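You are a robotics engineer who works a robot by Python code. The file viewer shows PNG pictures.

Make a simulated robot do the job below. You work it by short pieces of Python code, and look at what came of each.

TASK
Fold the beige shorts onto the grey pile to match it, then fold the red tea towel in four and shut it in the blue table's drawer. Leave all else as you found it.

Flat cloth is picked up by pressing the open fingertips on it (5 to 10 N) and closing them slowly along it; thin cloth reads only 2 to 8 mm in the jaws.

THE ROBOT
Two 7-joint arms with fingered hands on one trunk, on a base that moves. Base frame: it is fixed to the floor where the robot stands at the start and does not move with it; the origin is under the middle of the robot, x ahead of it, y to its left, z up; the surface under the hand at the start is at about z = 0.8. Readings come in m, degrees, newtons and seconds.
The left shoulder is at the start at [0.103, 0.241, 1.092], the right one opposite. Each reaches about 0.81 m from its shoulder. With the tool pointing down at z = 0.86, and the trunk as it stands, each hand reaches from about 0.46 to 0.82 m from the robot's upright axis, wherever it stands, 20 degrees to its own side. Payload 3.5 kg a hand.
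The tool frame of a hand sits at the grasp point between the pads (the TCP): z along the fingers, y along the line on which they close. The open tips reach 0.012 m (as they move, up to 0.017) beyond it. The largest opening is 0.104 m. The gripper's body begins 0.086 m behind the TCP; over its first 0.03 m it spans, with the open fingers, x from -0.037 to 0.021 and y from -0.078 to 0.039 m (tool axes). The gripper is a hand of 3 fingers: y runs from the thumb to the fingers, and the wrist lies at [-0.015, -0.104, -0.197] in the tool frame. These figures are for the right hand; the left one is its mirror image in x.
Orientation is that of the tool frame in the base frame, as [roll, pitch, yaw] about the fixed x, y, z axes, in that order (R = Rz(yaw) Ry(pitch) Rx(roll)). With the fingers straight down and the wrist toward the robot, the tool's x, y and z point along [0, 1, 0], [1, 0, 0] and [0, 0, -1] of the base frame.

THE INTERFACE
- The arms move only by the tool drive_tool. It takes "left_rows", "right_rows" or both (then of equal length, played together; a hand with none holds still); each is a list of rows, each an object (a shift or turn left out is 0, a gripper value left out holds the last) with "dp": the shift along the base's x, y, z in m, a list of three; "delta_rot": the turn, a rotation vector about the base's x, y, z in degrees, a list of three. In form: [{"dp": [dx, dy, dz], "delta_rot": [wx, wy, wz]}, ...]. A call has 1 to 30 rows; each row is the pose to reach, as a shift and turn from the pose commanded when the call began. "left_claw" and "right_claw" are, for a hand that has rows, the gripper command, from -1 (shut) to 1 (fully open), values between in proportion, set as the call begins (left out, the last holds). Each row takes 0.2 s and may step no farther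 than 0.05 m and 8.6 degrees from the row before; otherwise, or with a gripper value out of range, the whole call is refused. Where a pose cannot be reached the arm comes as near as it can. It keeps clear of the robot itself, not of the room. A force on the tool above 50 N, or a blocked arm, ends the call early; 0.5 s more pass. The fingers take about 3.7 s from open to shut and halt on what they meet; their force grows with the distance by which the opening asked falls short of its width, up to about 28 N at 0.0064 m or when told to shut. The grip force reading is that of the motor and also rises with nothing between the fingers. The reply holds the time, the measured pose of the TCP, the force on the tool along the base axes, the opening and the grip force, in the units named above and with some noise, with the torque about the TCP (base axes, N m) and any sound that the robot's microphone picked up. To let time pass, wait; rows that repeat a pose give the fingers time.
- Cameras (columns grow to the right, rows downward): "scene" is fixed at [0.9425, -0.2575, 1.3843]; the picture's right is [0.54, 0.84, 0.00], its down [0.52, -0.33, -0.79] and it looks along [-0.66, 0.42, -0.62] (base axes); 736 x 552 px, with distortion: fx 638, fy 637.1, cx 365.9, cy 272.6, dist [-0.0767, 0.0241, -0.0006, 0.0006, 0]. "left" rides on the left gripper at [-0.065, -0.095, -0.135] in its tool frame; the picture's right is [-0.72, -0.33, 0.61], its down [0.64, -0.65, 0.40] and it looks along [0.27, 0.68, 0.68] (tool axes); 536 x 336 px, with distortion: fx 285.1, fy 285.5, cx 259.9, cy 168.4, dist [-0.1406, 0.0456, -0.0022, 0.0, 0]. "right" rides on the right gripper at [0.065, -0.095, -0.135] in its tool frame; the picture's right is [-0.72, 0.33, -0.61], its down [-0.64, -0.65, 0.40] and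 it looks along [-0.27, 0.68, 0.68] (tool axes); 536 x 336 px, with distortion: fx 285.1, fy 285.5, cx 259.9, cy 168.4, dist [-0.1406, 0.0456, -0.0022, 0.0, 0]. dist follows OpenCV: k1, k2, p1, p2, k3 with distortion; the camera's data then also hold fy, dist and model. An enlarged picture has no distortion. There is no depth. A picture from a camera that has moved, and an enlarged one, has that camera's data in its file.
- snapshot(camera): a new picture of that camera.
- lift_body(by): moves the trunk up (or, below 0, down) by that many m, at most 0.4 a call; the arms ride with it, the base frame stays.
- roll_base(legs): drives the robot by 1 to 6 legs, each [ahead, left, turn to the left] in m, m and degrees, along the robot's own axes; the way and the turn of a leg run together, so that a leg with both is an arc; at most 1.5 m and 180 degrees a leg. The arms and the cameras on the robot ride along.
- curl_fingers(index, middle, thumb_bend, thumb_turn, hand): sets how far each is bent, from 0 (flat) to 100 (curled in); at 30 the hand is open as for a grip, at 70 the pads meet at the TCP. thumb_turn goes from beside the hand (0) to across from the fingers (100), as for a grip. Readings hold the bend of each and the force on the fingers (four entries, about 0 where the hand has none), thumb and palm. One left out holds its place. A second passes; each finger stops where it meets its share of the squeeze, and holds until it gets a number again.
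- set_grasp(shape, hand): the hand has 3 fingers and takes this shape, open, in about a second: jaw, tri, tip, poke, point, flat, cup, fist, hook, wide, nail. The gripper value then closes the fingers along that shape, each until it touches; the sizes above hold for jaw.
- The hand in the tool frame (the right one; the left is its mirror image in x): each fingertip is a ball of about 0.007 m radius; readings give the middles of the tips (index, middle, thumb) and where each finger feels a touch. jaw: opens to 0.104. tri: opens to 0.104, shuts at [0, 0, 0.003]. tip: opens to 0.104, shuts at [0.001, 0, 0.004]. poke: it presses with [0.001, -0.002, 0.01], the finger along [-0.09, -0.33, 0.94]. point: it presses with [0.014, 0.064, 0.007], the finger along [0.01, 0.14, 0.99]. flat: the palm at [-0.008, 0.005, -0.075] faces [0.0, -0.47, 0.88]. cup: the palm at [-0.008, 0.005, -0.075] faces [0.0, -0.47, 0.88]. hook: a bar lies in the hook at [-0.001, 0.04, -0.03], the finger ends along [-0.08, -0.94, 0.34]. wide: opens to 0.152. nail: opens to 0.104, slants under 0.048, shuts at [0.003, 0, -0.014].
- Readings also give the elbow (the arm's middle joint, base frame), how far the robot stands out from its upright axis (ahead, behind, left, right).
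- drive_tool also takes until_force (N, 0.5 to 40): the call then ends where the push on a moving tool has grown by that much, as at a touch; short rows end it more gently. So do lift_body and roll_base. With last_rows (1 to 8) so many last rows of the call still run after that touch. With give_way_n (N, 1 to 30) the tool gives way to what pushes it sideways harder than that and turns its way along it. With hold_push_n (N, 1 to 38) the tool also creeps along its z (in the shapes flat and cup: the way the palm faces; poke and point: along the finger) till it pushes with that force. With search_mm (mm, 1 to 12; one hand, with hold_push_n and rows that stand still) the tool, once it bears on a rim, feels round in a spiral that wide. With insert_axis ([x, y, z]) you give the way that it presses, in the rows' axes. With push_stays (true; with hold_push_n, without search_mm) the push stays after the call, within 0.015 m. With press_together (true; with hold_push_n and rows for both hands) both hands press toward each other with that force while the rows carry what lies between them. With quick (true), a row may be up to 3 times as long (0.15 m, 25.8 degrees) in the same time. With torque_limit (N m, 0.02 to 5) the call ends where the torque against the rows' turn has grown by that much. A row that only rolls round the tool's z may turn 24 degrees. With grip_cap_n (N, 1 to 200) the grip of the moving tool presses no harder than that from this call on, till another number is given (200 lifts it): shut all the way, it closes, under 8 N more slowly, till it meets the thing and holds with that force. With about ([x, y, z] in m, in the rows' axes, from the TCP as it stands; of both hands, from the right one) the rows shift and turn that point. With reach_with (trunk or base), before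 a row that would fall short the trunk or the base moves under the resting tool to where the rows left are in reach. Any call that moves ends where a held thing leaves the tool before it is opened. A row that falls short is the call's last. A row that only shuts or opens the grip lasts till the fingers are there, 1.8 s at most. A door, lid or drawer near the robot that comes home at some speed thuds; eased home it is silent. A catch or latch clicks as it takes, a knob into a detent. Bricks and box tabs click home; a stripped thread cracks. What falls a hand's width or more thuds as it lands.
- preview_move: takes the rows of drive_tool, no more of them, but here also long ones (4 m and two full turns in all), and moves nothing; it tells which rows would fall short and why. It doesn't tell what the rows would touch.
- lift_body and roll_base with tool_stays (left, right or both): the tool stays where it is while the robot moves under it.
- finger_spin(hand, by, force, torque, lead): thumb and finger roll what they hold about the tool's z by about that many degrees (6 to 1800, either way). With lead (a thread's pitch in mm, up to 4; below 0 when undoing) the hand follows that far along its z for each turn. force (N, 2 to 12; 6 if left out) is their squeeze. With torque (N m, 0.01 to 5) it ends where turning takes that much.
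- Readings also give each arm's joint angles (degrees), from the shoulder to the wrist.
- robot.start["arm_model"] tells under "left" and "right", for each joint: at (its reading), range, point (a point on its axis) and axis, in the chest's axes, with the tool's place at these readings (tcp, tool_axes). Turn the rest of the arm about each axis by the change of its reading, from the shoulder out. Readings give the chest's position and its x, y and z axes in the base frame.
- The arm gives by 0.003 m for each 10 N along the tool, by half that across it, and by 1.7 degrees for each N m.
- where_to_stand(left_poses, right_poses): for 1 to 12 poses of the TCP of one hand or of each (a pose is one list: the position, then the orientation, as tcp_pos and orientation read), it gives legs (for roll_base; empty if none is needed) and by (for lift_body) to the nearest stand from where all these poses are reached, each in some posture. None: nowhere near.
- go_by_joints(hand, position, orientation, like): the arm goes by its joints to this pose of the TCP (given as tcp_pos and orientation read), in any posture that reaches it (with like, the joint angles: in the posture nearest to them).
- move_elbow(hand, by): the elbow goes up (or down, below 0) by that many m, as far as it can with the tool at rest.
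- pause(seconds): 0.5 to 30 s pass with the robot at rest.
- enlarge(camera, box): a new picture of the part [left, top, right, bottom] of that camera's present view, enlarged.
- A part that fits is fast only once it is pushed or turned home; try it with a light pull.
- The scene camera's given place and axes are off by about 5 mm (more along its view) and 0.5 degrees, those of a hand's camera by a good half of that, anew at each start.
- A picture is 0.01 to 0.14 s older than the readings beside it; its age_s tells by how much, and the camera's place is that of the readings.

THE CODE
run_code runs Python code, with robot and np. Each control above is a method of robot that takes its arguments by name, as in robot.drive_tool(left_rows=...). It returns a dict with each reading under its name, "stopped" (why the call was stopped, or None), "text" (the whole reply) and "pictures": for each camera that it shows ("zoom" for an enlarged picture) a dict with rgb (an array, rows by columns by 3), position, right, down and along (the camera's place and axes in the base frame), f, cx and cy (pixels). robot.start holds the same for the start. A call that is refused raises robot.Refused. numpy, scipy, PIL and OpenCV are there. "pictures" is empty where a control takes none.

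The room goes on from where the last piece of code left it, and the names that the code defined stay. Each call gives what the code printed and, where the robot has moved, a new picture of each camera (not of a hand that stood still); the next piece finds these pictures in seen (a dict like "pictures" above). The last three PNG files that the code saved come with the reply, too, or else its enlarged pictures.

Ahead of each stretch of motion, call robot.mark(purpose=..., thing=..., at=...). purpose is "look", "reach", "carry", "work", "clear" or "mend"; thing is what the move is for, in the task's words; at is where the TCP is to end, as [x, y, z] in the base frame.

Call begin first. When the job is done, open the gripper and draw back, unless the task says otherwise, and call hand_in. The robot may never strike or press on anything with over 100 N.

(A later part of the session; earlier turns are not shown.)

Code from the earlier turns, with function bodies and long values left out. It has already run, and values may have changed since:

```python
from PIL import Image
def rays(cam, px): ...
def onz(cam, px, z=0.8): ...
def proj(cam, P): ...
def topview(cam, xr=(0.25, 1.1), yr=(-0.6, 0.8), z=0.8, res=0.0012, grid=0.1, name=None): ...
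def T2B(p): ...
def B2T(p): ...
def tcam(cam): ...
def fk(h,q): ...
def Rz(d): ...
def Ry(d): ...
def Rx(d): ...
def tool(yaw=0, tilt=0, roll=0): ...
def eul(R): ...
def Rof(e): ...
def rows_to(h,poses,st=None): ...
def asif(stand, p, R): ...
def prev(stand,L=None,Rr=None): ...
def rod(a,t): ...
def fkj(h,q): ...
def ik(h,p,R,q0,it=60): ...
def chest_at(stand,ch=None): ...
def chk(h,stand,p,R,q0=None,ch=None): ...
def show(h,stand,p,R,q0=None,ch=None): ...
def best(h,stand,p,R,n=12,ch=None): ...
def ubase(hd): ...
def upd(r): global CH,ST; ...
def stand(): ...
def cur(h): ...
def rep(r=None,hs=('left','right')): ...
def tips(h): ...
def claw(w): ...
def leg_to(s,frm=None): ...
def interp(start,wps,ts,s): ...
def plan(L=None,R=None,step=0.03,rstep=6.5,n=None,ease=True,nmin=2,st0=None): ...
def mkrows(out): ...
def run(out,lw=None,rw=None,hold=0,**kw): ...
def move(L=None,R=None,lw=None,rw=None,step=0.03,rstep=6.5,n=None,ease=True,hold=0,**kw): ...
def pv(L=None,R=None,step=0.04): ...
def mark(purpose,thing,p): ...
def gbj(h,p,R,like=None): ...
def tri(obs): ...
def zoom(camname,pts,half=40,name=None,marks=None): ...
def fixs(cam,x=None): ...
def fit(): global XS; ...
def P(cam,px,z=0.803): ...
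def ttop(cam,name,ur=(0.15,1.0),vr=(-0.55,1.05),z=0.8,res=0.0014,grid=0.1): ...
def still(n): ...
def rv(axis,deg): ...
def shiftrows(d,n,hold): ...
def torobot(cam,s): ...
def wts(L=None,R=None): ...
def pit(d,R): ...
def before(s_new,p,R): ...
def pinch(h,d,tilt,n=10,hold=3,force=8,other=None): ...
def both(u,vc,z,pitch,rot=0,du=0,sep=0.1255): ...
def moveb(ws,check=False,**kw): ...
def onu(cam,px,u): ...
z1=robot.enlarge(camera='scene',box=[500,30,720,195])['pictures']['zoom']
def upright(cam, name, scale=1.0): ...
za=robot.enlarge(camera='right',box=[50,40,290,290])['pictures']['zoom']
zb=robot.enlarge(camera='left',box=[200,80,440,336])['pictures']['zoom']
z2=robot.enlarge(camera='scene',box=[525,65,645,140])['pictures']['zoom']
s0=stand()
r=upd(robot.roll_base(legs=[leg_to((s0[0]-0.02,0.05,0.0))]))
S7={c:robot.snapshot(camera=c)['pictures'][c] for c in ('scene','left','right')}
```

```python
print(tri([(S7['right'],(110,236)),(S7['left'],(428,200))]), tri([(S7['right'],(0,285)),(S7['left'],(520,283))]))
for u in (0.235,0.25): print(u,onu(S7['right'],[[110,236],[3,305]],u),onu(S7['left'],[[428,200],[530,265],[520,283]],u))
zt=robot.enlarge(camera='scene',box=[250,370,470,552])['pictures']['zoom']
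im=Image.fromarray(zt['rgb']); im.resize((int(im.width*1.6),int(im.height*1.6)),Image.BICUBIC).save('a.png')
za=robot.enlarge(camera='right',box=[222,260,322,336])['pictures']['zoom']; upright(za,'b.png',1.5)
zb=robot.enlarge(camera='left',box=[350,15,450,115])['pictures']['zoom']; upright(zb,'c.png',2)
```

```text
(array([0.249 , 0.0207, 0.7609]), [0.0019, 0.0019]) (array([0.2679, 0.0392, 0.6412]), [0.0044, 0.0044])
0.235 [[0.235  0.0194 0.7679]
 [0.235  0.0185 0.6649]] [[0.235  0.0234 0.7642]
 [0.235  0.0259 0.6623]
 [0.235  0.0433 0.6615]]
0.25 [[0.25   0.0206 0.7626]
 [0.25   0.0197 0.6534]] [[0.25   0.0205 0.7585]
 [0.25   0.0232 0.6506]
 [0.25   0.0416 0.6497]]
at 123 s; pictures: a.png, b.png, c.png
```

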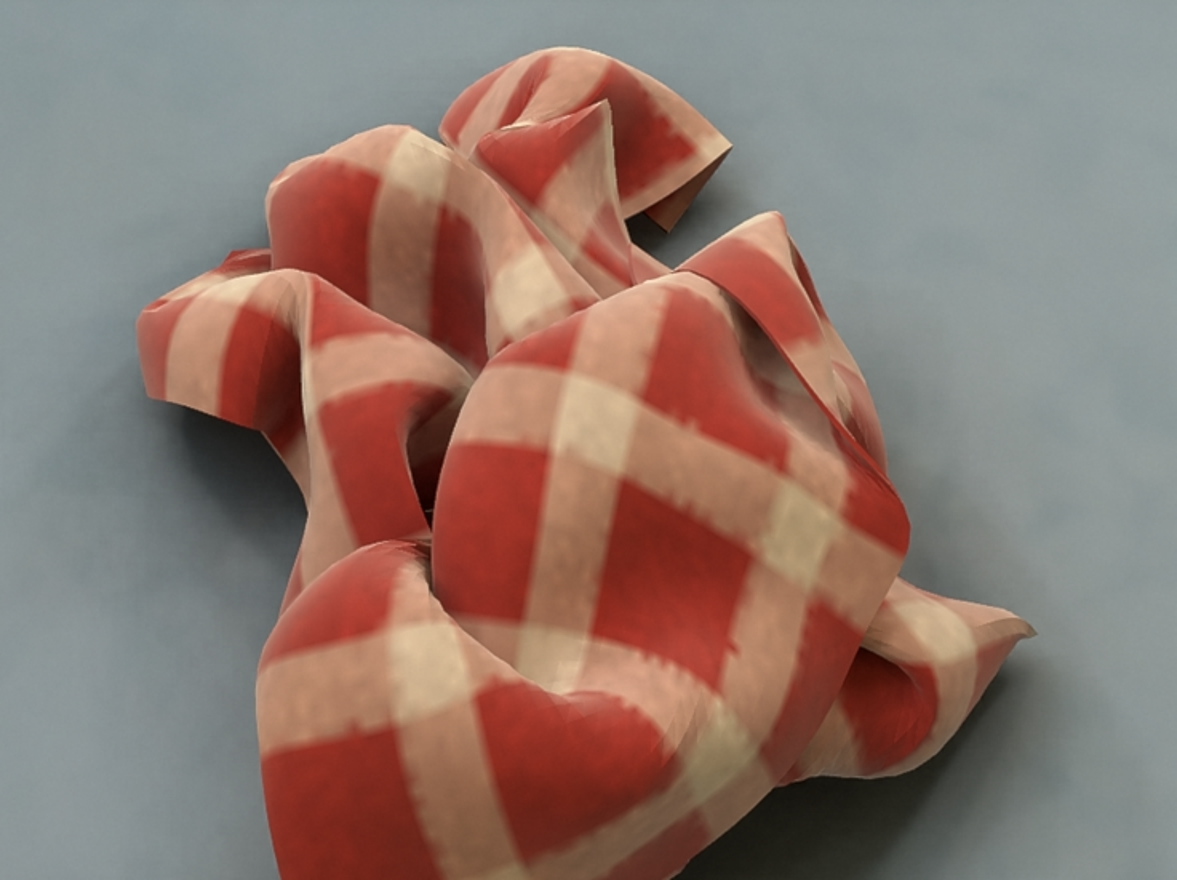

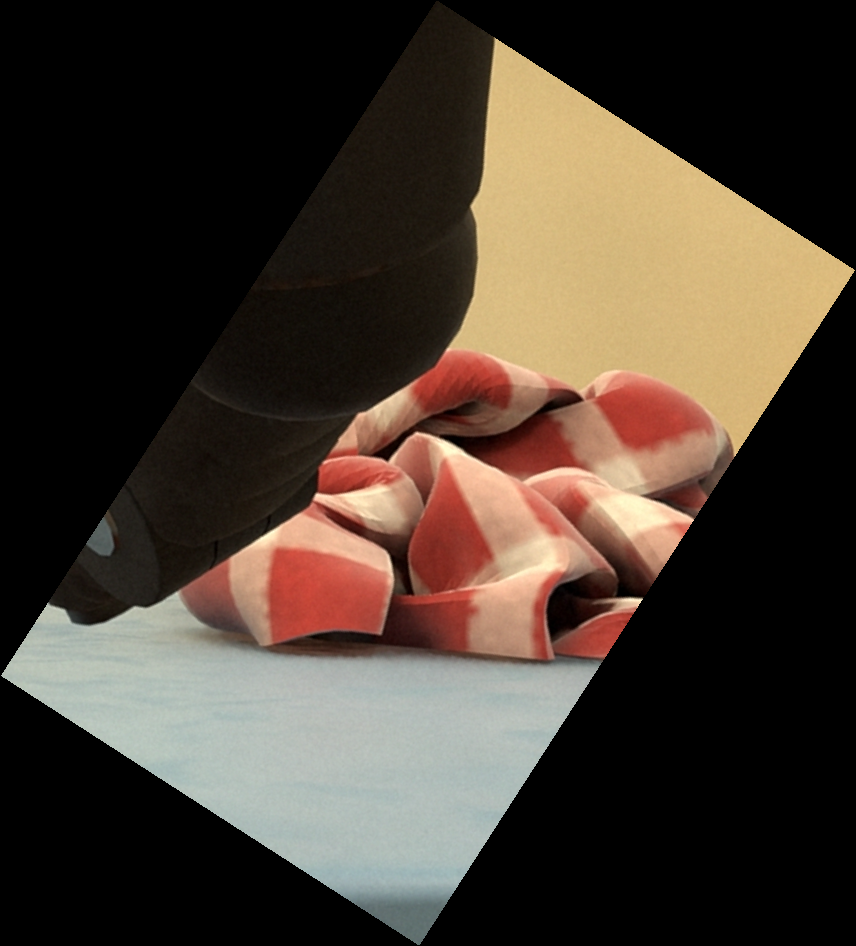

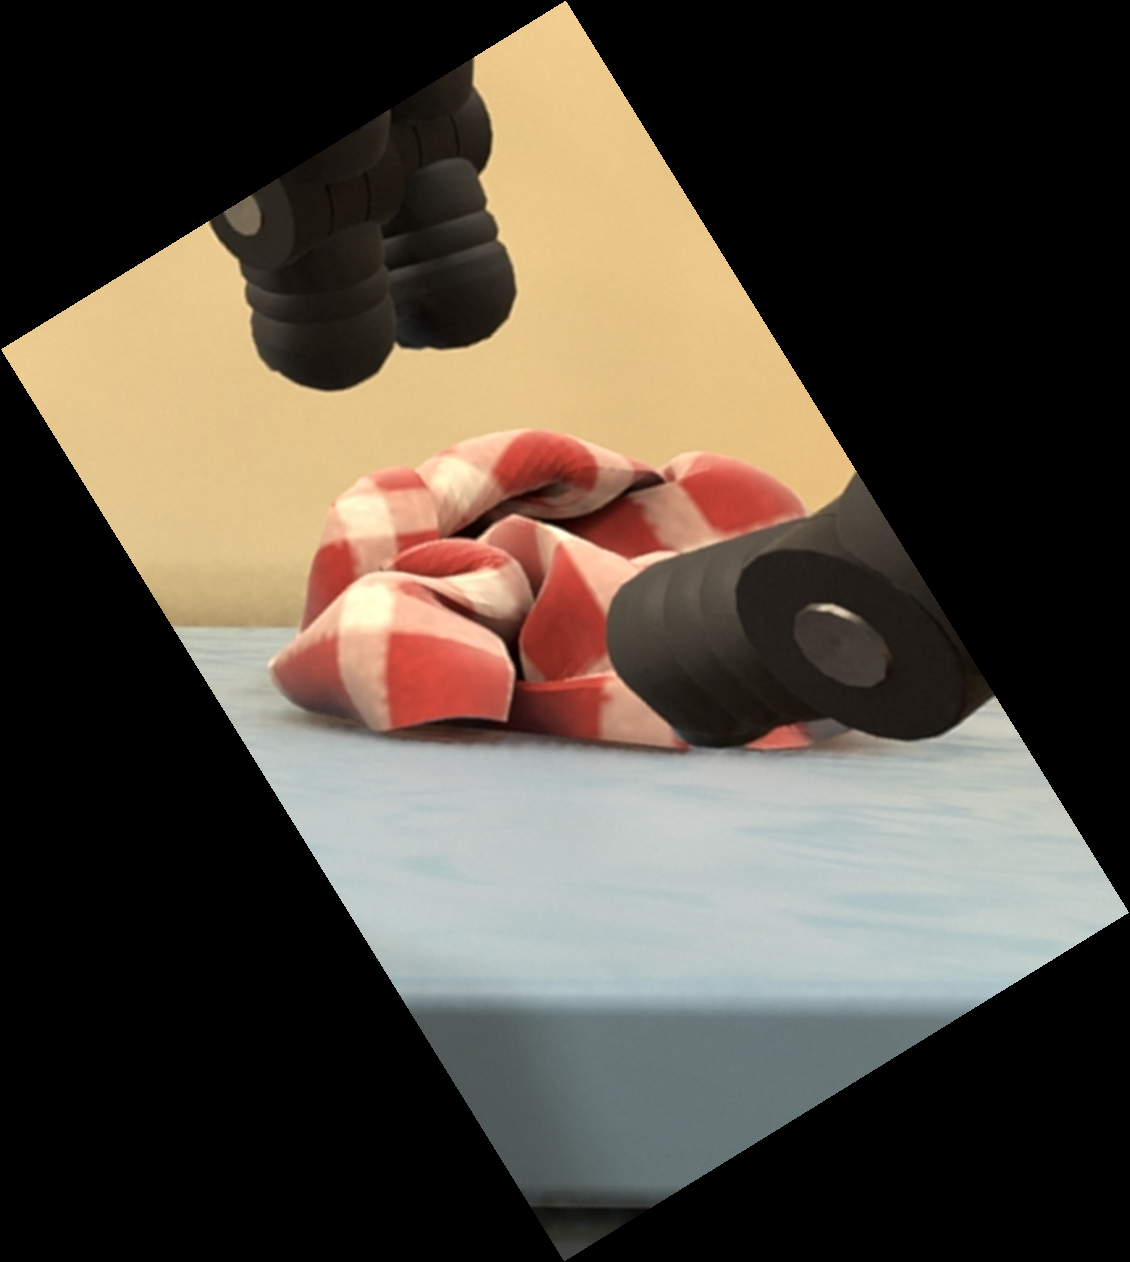

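```python
s5=(-0.11,-0.17,0)
Lp=before(s5,(0.47,-0.10,0.98),tool(-20,5)); Rp=before(s5,(0.49,-0.34,0.98),tool(20,5))
pv([Lp],[Rp])
r=move(L=[Lp],R=[Rp],lw=0.05,rw=0.05,step=0.035); rep(r)
r=upd(robot.roll_base(legs=[leg_to(s5)])); rep(r)
```

```text
10 every row is in reach
{"left joints allow a turn about the tool's z of": [120.0, -130.0], "right joints allow a turn about the tool's z of": [150.0, -110.0]}
t 125.9 stand (-0.3732, 0.0592, -0.3) chest [0.076 0.001 1.099]
  left [0.2075 0.1267 0.98  ] y [ 0.93 -0.35  0.09] z [ 0.08 -0.03 -1.  ] F [-0.2 -0.5  0. ] open 0.0496 gf 0.1 q [95, 29, -65, 105, 55, -84, 49]
  right [ 0.2262 -0.1135  0.98  ] y [0.94 0.34 0.09] z [ 0.08  0.03 -1.  ] F [ 0.3 -0.3  0.2] open 0.0477 gf 0.1 q [100, 46, -72, 104, 66, -72, 38]
t 128.4 stand (-0.1119, -0.1617, 0.5) chest [ 0.084 -0.002  1.099]
  left [ 0.4763 -0.0908  0.9795] y [ 0.94 -0.33  0.09] z [ 0.08 -0.03 -1.  ] F [-0.3 -0.4  0.2] open 0.0496 gf 0.1 q [95, 29, -65, 105, 55, -84, 48]
  right [ 0.4971 -0.3314  0.9797] y [0.93 0.35 0.09] z [ 0.08  0.03 -1.  ] F [ 0.4 -0.1 -0.2] open 0.0477 gf 0.0 q [100, 46, -72, 104, 66, -72, 38]
at 128 s; pictures: scene, right, left
```

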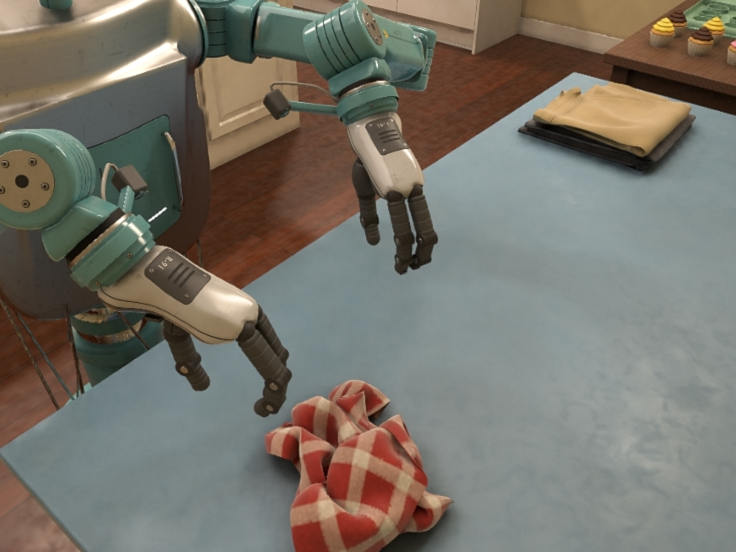

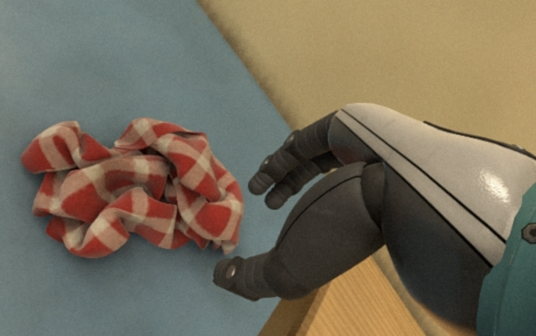

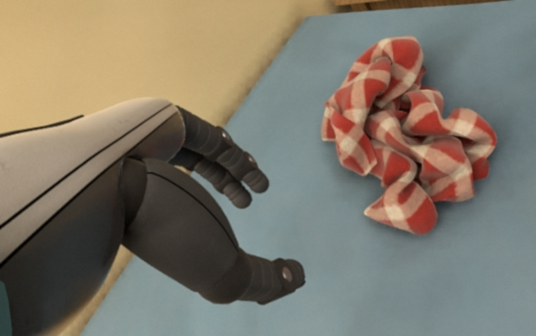

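```python
zr=robot.enlarge(camera='right',box=[10,105,260,275])['pictures']['zoom']
zl=robot.enlarge(camera='left',box=[300,25,520,245])['pictures']['zoom']
def big(z,name,s=2.2,g=0.8):
    im=np.clip(255*(z['rgb']/255.)**g,0,255).astype(np.uint8); im=Image.fromarray(im); im.resize((int(im.width*s),int(im.height*s)),Image.BICUBIC).save(name)
big(zr,'a.png',2); big(zl,'b.png',3)
print(zr['rgb'].shape,zl['rgb'].shape)
```

```text
(332, 536, 3) (332, 536, 3)
at 128 s; pictures: a.png, b.png
```

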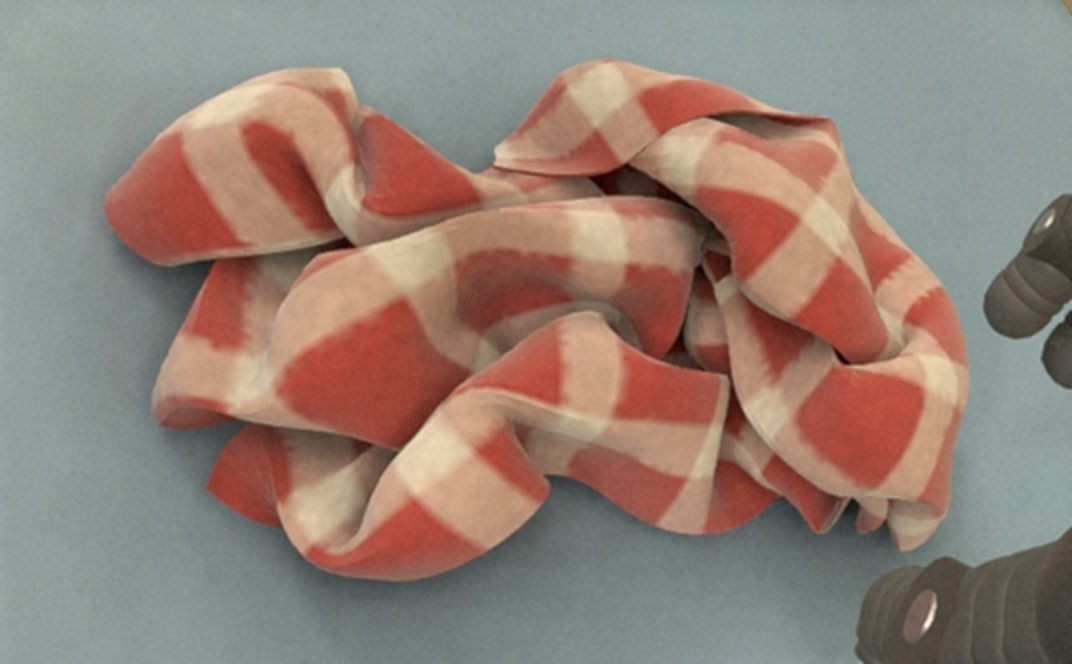

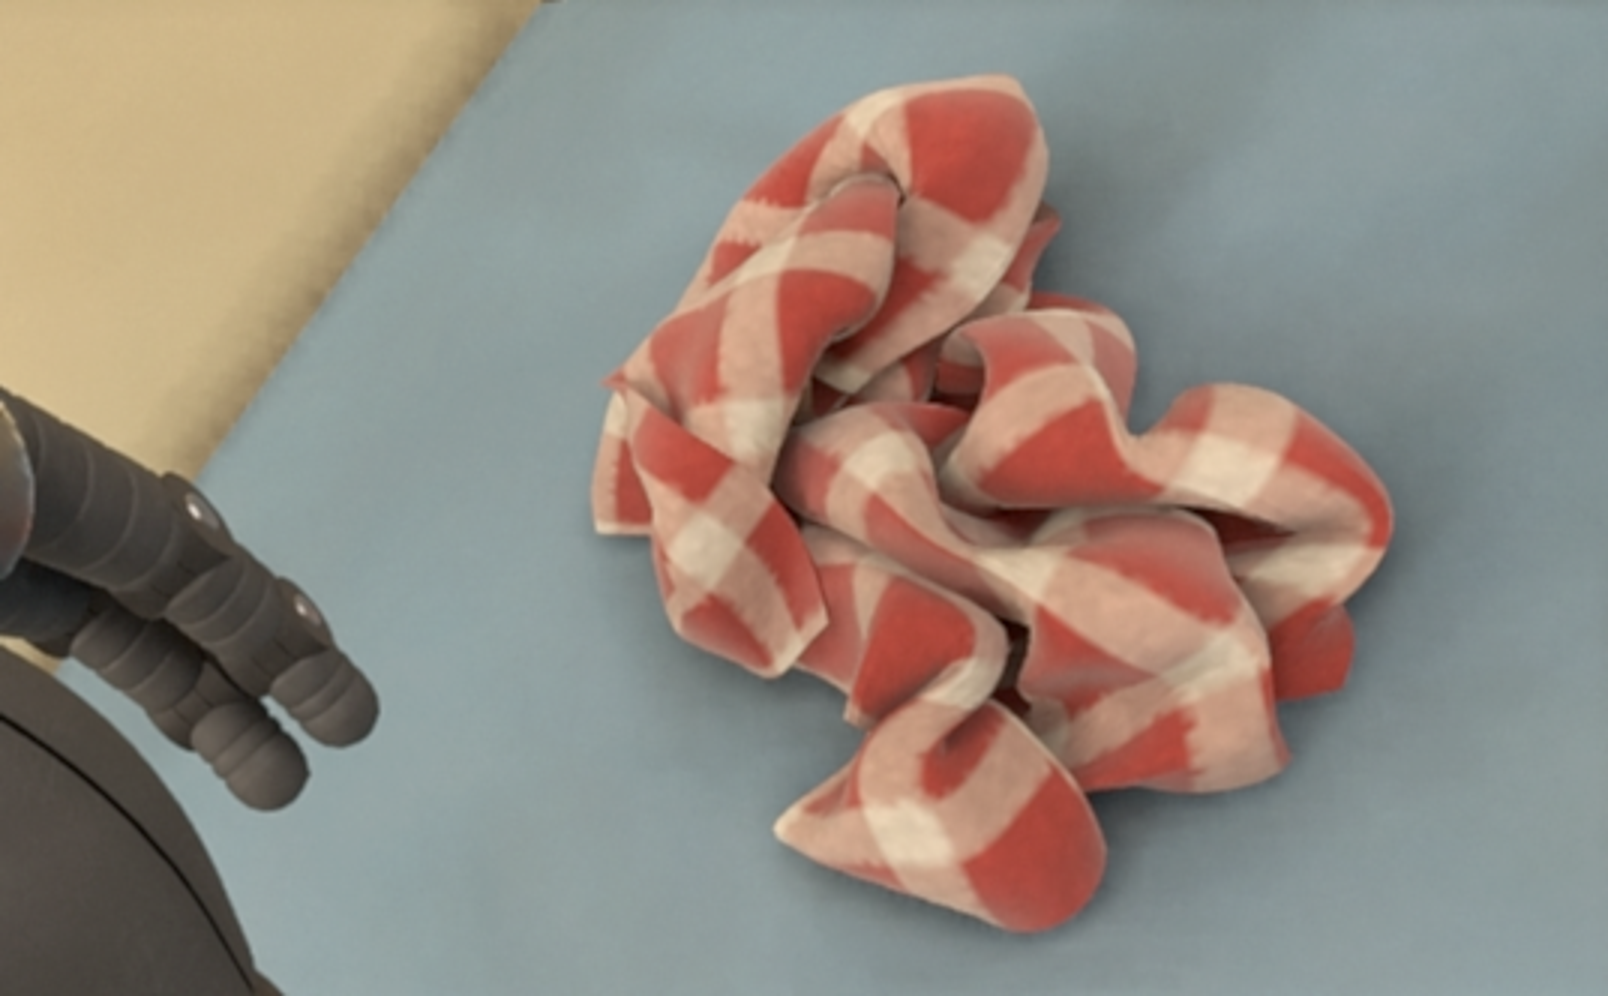

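```python
def A(x,y): return (zr,(x/2,y/2))
def B_(x,y): return (zl,(x/3,y/3))
for nm,o in [('C1',[A(160,265),B_(1105,850)]),('C1 low',[A(107,205),B_(1030,930)]),('C1 edge',[A(245,250),B_(1060,760)]),('C1 edge2',[A(345,238),B_(990,700)]),('cream1',[A(235,105),B_(905,840)]),('tip',[A(345,70),B_(778,828)]),
             ('C2',[A(207,487),B_(1345,688)]),('C2 e',[A(250,425),B_(1280,697)]),('C2 e2',[A(278,525),B_(1345,607)]),('cream2',[A(325,495),B_(1300,570)]),('loop',[A(330,570),B_(1390,520)]),('mid',[A(158,410),B_(1288,762)])]:
    print(nm,tri(o))
def epi(camA,pa,camB,zs):
    return [np.round(proj(camB,onz(camA,pa,z))[0]) for z in zs]
ttop(zr,'a.png',ur=(0.40,0.70),vr=(-0.37,-0.08),z=0.815,res=0.00035,grid=0.02)
ttop(zl,'b.png',ur=(0.40,0.70),vr=(-0.37,-0.08),z=0.815,res=0.00035,grid=0.02)
```

```text
C1 (array([ 0.464 , -0.1803,  0.7985]), [0.0012, 0.0012])
C1 low (array([ 0.4668, -0.1561,  0.791 ]), [0.0014, 0.0014])
C1 edge (array([ 0.4761, -0.1909,  0.8167]), [0.0009, 0.0009])
C1 edge2 (array([ 0.4971, -0.1971,  0.8184]), [0.001, 0.001])
cream1 (array([ 0.4906, -0.1551,  0.8252]), [0.0012, 0.0012])
tip (array([ 0.5285, -0.143 ,  0.8094]), [0.0014, 0.0014])
C2 (array([ 0.4455, -0.2383,  0.796 ]), [0.0017, 0.0017])
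C2 e (array([ 0.4562, -0.2298,  0.8002]), [0.0043, 0.0043])
C2 e2 (array([ 0.4529, -0.2554,  0.7992]), [0.0008, 0.0008])
cream2 (array([ 0.4614, -0.2561,  0.81  ]), [0.0011, 0.0011])
loop (array([ 0.4529, -0.2732,  0.8101]), [0.0014, 0.0014])
mid (array([ 0.4454, -0.2164,  0.7991]), [0.0019, 0.0019])
at 128 s; pictures: a.png, b.png
```

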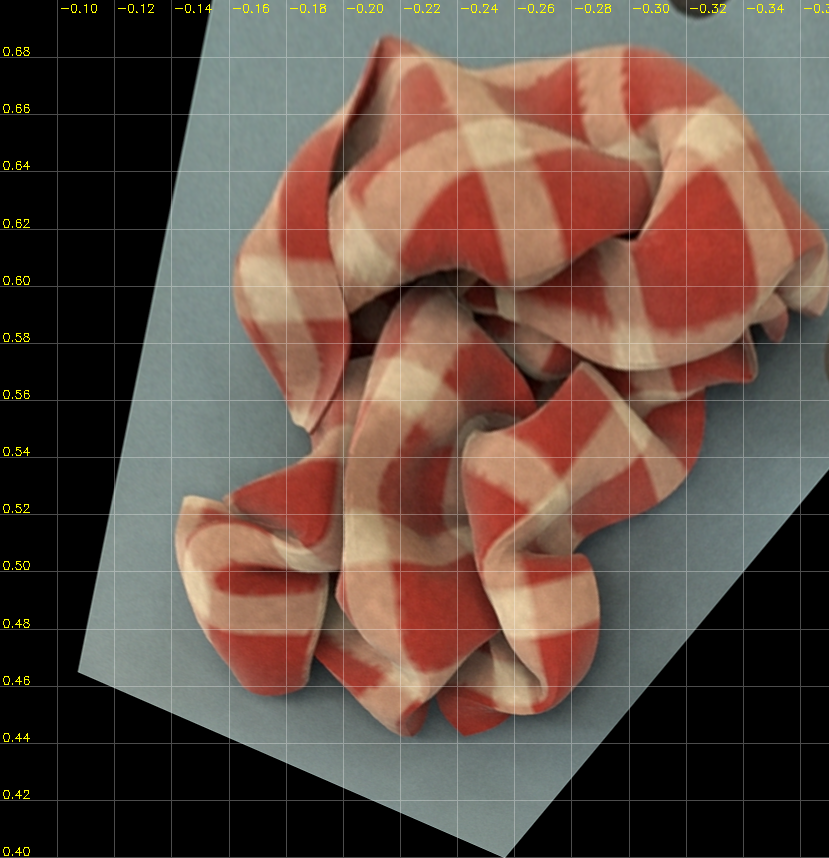

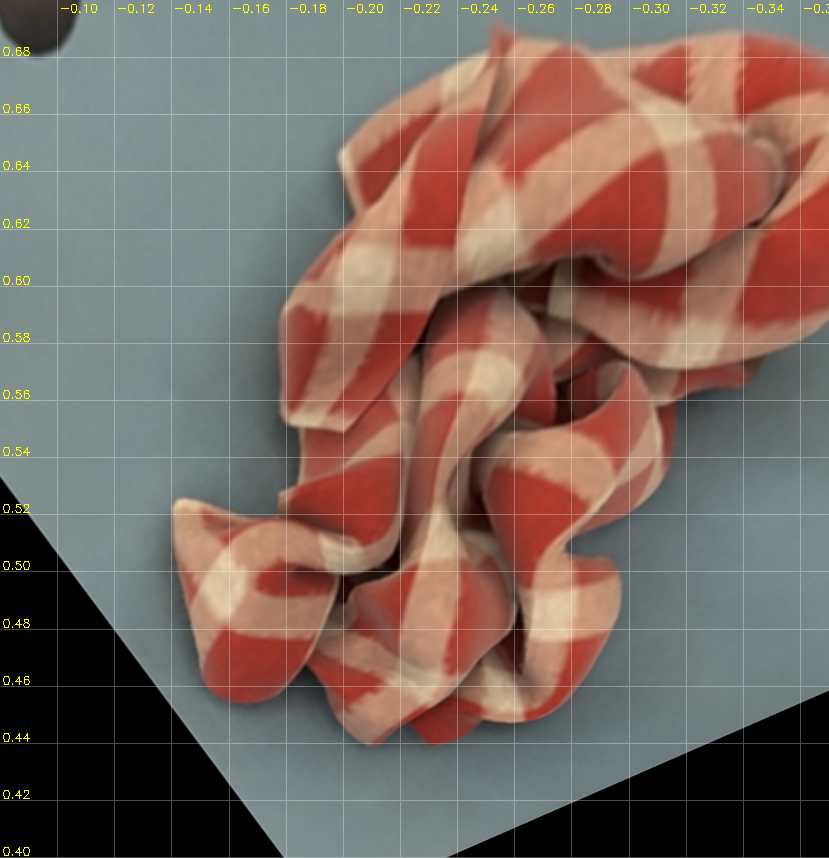

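```python
G1=np.array([0.464,-0.170,0.818]); R1=tool(15,3)
mark('reach','red tea towel',G1)
Lw=[((0.464,-0.162,0.885),tool(10,3)),(G1,R1)]
pv(Lw)
r=move(L=Lw,lw=0.034,step=0.025); rep(r,['left'])
r=upd(robot.drive_tool(left_rows=still(7),hold_push_n=6)); rep(r,['left']); print(tips('left'))
z1=zoom('right',(0.465,-0.17,0.81),70); z2=zoom('left',(0.465,-0.18,0.81),110); z3=zoom('scene',(0.465,-0.18,0.82),70)
```

```text
9 every row is in reach
{"left joints allow a turn about the tool's z of": [140.0, -70.0]}
t 130.8 stand (-0.1115, -0.1621, 0.5) chest [ 0.084 -0.002  1.099]
  left [ 0.4638 -0.1704  0.818 ] y [0.97 0.26 0.05] z [ 0.05  0.01 -1.  ] F [-0.1 -0.7  1.1] open 0.0326 gf 0.1 q [82, 6, -81, 89, 29, -98, 90]
{'left_mean force': [0.0, -0.28, 2.44], 'left_touch': [None, None, [-0.0035, -0.028, 0.0124]], 'right_mean force': [0.19, -0.34, -0.45], "left joints allow a turn about the tool's z of": [140.0, -70.0]}
t 132.5 stand (-0.1115, -0.1621, 0.5) chest [ 0.084 -0.002  1.099]
  left [ 0.4649 -0.1699  0.813 ] y [0.97 0.26 0.05] z [ 0.05  0.01 -1.  ] F [-0.8 -0.2  5.1] open 0.0329 gf 0.2 q [82, 6, -81, 89, 28, -97, 90]
[[ 0.4895 -0.1694  0.8102]
 [ 0.4855 -0.1529  0.8099]
 [ 0.442  -0.176   0.8084]]
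at 133 s; pictures: scene, left, 180_zoom.png, 182_zoom.png, 184_zoom.png
```

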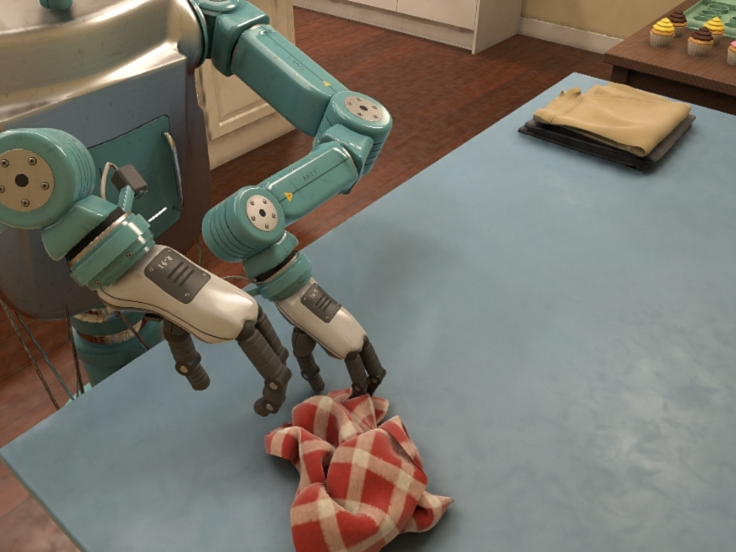

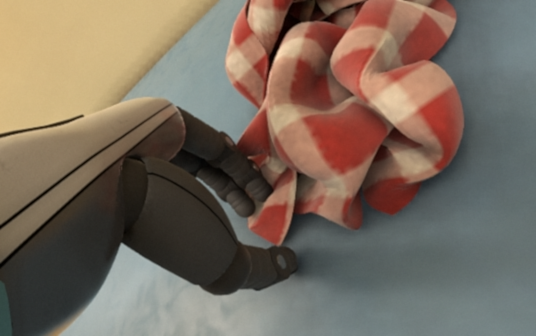

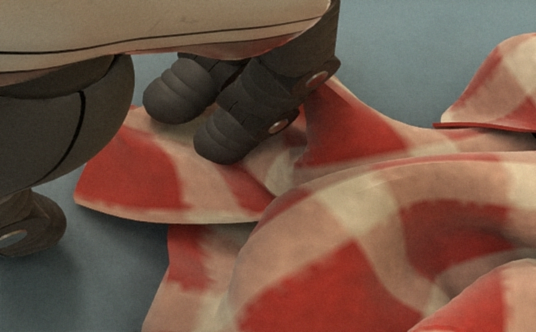

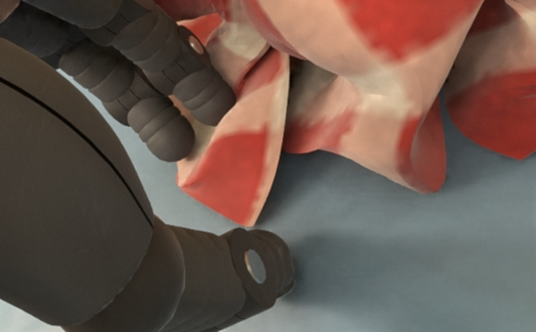

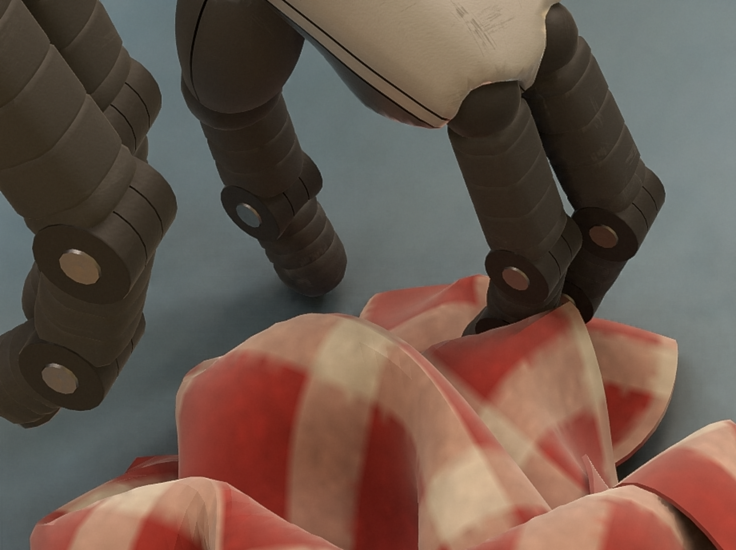

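```python
r=upd(robot.drive_tool(left_rows=pinch('left',[0.012,0.004,0],3,n=6,hold=3),left_claw=-1,hold_push_n=6)); rep(r,['left']); print(tips('left'))
z1=zoom('right',(0.475,-0.17,0.81),70)
mark('work','red tea towel',(0.46,-0.06,0.88))
r=move(L=[((0.474,-0.16,0.845),tool(10,6)),((0.46,-0.10,0.875),tool(-12,6))],step=0.018); rep(r,['left'])
z2=zoom('right',(0.47,-0.2,0.81),130); z3=zoom('scene',(0.465,-0.16,0.84),110)
```

```text
{'left_mean force': [-0.53, -0.73, 5.96], 'right_mean force': [0.16, -0.31, -0.48], "left joints allow a turn about the tool's z of": [140.0, -70.0]}
t 134.6 stand (-0.1115, -0.1621, 0.5) chest [ 0.084 -0.002  1.099]
  left [ 0.4765 -0.1666  0.814 ] y [0.96 0.25 0.11] z [ 0.1   0.03 -0.99] F [-0.1 -0.5  5.6] open 0.0 gf 27.6 q [82, 6, -82, 88, 25, -96, 90]
[[ 0.4806 -0.172   0.8106]
 [ 0.4757 -0.1562  0.8109]
 [ 0.4663 -0.1693  0.8088]]
{"left joints allow a turn about the tool's z of": [160.0, -130.0]}
t 136.6 stand (-0.1115, -0.1621, 0.5) chest [ 0.084 -0.002  1.099]
  left [ 0.4598 -0.0991  0.8733] y [ 0.97 -0.2   0.1 ] z [ 0.1  -0.03 -0.99] F [-0.6 -0.6  0.2] open 0.0 gf 28.0 q [86, 30, -76, 110, 39, -81, 66]
at 137 s; pictures: scene, left, 188_zoom.png, 191_zoom.png, 193_zoom.png
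```

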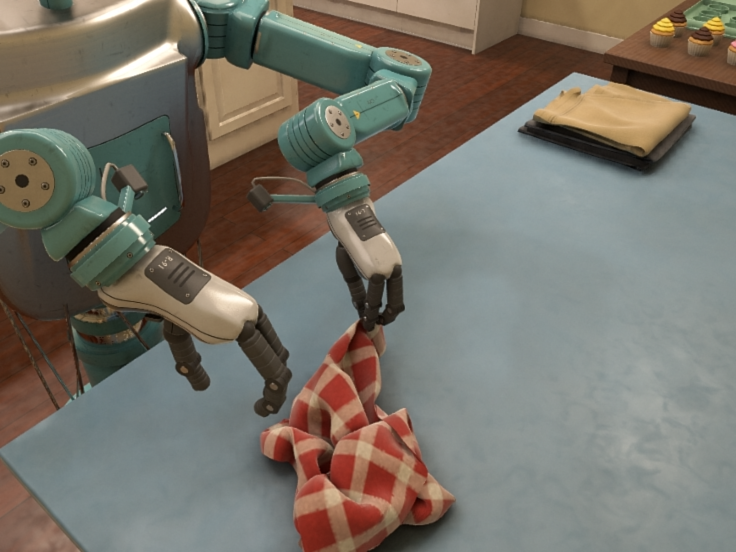

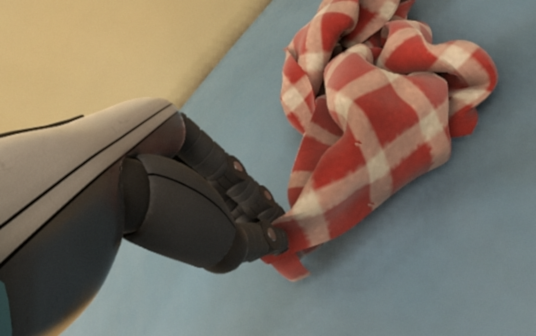

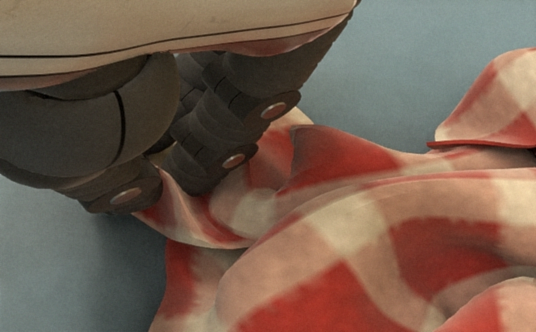

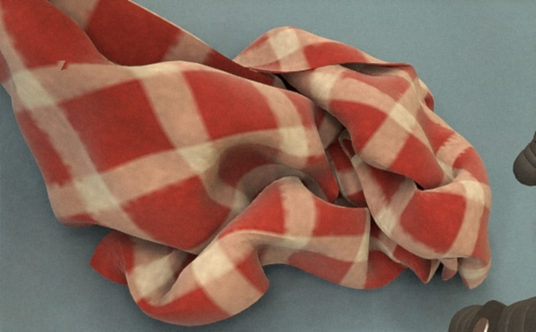

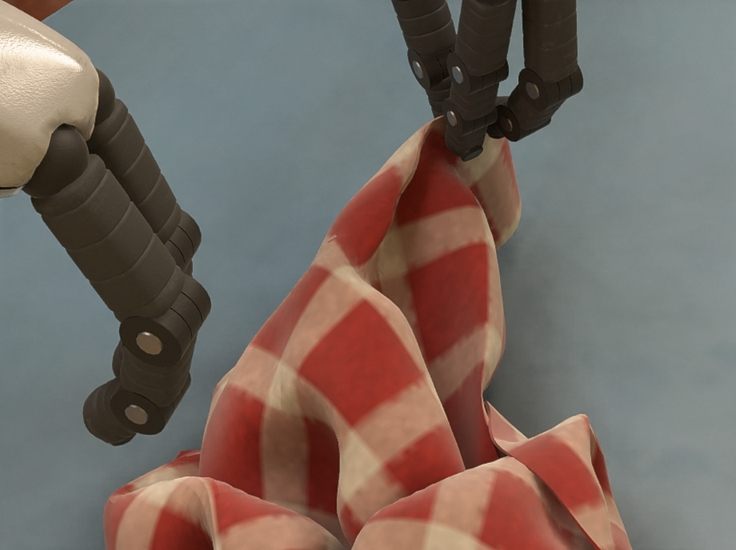

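```python
mark('reach','red tea towel',(0.455,-0.245,0.815))
r=move(L=[((0.455,-0.03,0.885),tool(-25,6))],R=[((0.45,-0.275,0.90),tool(10,3))],rw=0.034,step=0.018); rep(r)
z2=zoom('right',(0.46,-0.22,0.81),120); z1=zoom('left',(0.46,-0.22,0.81),100)
```

```text
{"left joints allow a turn about the tool's z of": [190.0, -140.0], "right joints allow a turn about the tool's z of": [130.0, -200.0]}
t 139.6 stand (-0.1115, -0.1621, 0.5) chest [ 0.084 -0.002  1.099]
  left [ 0.4548 -0.0303  0.8845] y [ 0.9  -0.42  0.1 ] z [ 0.09 -0.04 -0.99] F [-0.4 -0.2  0.5] open 0.0 gf 27.3 q [85, 46, -73, 115, 51, -67, 44]
  right [ 0.45   -0.2746  0.9   ] y [0.98 0.17 0.06] z [ 0.05  0.01 -1.  ] F [0.7 0.1 0.4] open 0.0329 gf 0.0 q [92, 39, -78, 116, 48, -81, 66]
at 140 s; pictures: scene, right, left, 197_zoom.png, 199_zoom.png
```

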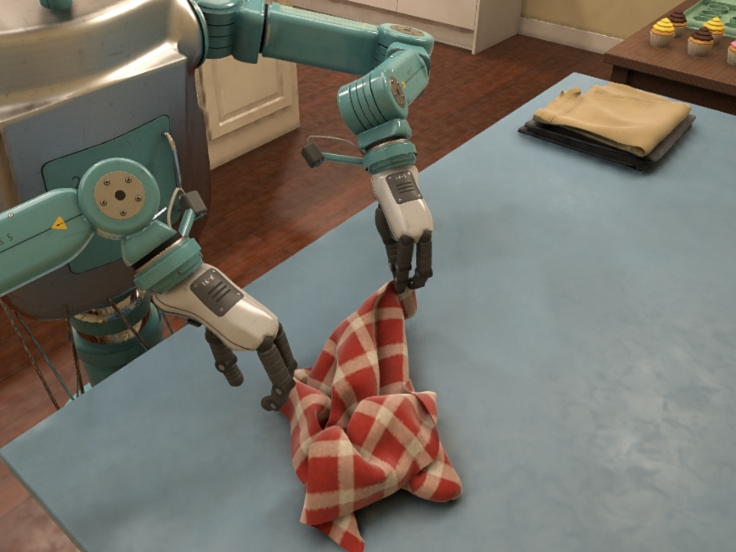

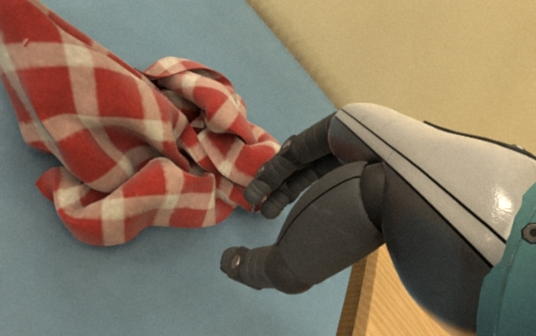

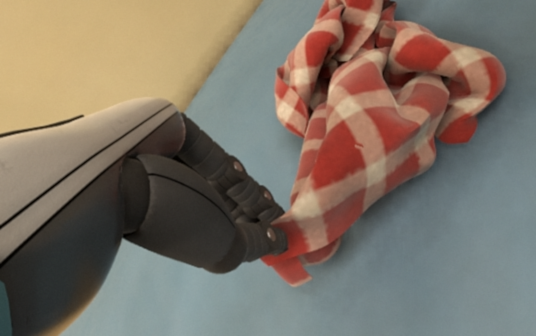

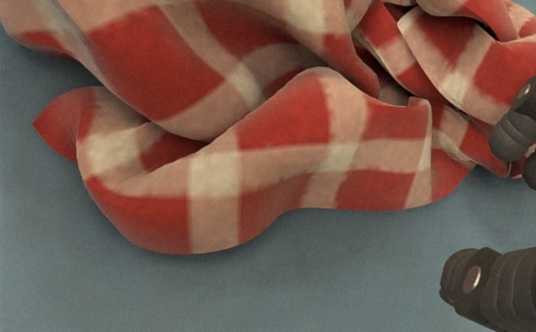

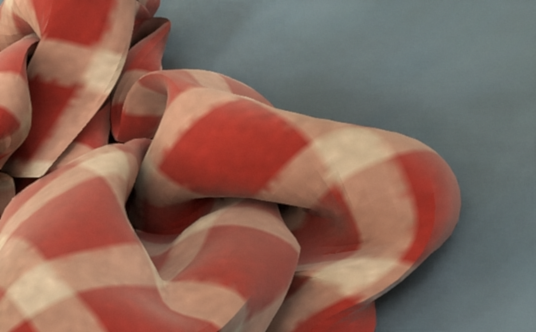

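```python
zr=robot.enlarge(camera='right',box=[0,120,180,260])['pictures']['zoom']
zl=robot.enlarge(camera='left',box=[380,30,530,170])['pictures']['zoom']
big(zr,'a.png',1.6); big(zl,'b.png',1.8)
ttop(zr,'c.png',ur=(0.40,0.56),vr=(-0.28,-0.10),z=0.808,res=0.00025,grid=0.02)
print(P(seen['right'],[[36,185],[52,166],[52,203]],0.805),P(seen['left'],[[440,140],[472,140],[478,120]],0.805))
```

```text
[[ 0.4082 -0.159   0.805 ]
 [ 0.4259 -0.1526  0.805 ]
 [ 0.4078 -0.176   0.805 ]] [[ 0.4243 -0.1492  0.805 ]
 [ 0.4031 -0.1546  0.805 ]
 [ 0.4057 -0.1717  0.805 ]]
at 140 s; pictures: a.png, b.png, c.png
```

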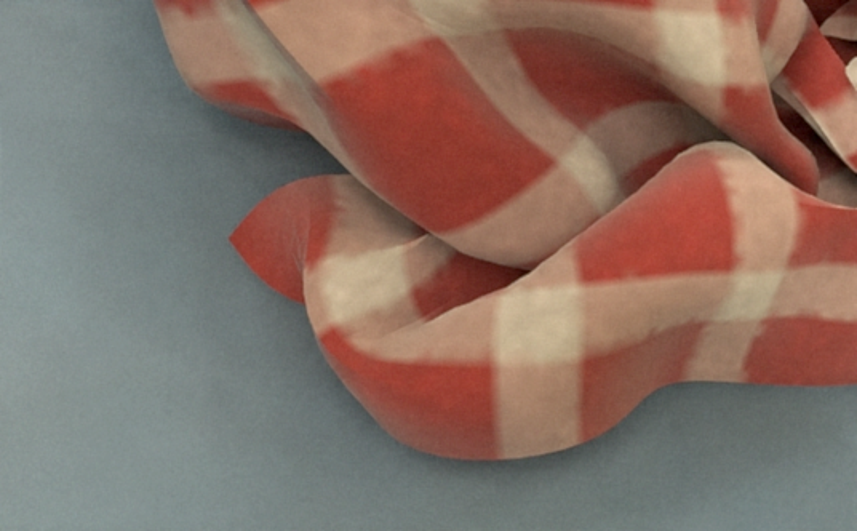

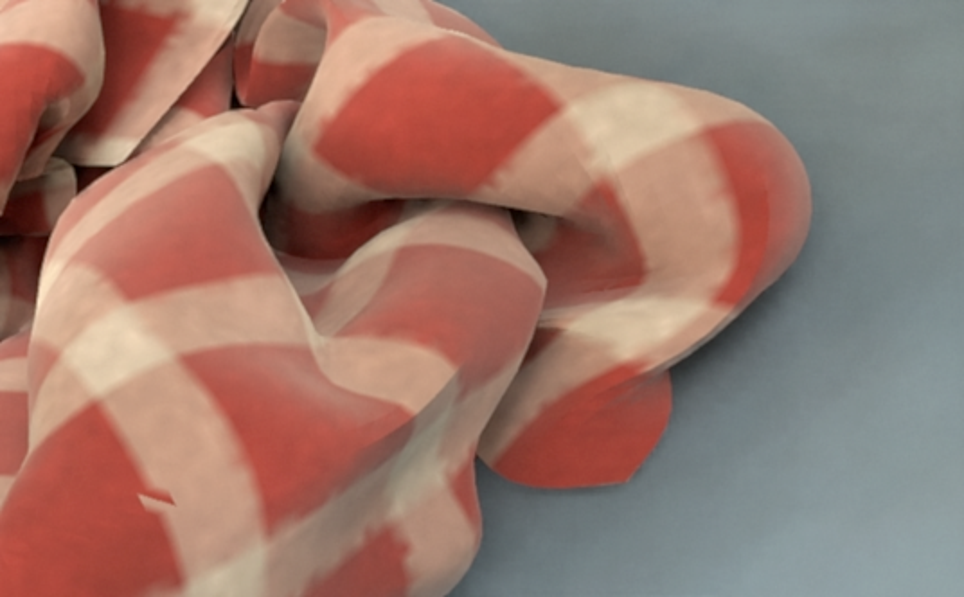

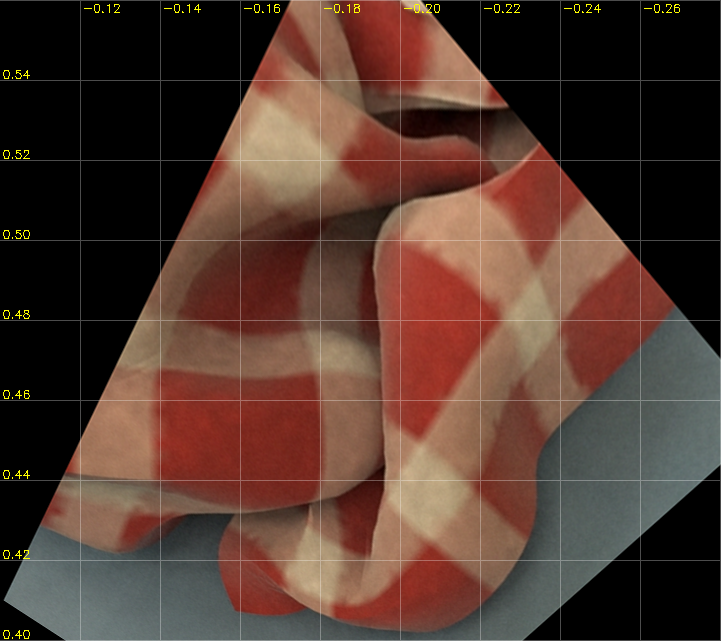

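```python
Lw=[((0.495,-0.045,0.965),tool(-45,6))]; Rw=[((0.405,-0.195,0.875),tool(-22,3))]
pv(Lw,Rw)
r=move(L=Lw,R=Rw,step=0.018); rep(r)
```

```text
7 every row is in reach
{"left joints allow a turn about the tool's z of": [90.0, -170.0], "right joints allow a turn about the tool's z of": [80.0, -250.0]}
t 142.6 stand (-0.1115, -0.1621, 0.5) chest [ 0.084 -0.002  1.1  ]
  left [ 0.4949 -0.0452  0.9652] y [ 0.7  -0.7   0.11] z [ 0.08 -0.08 -0.99] F [-0.2 -0.6 -0.1] open 0.0 gf 27.9 q [95, 40, -69, 96, 79, -64, 9]
  right [ 0.4043 -0.1949  0.8749] y [ 0.93 -0.37  0.05] z [ 0.05 -0.02 -1.  ] F [ 0.7 -0.2 -0.2] open 0.0329 gf 0.1 q [96, 14, -88, 109, 46, -110, 110]
at 143 s; pictures: scene, right, left
```

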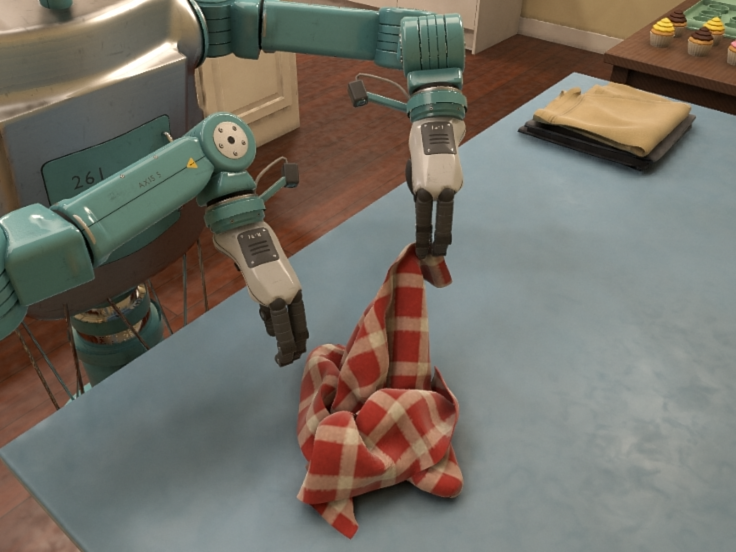

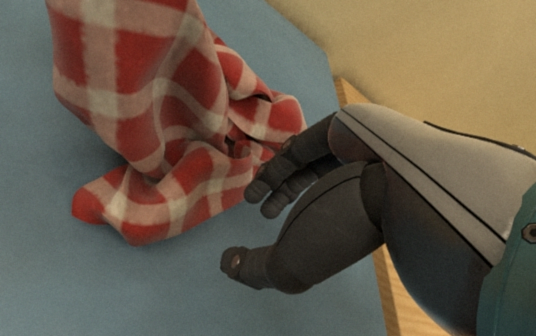

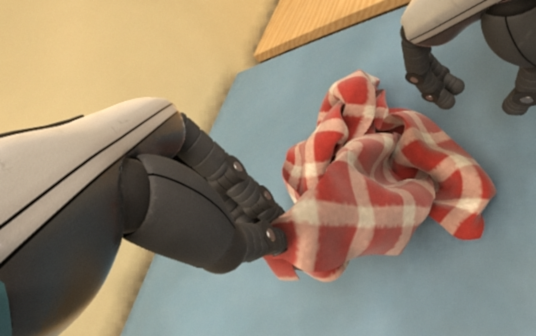

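```python
zr=robot.enlarge(camera='right',box=[40,130,220,270])['pictures']['zoom']
zl=robot.enlarge(camera='left',box=[390,140,530,260])['pictures']['zoom']
ttop(zr,'a.png',ur=(0.37,0.50),vr=(-0.22,-0.06),z=0.808,res=0.00025,grid=0.02)
ttop(zl,'b.png',ur=(0.37,0.50),vr=(-0.22,-0.06),z=0.808,res=0.00025,grid=0.02)
big(zr,'c.png',1.5)
```

```text
at 143 s; pictures: a.png, b.png, c.png
```

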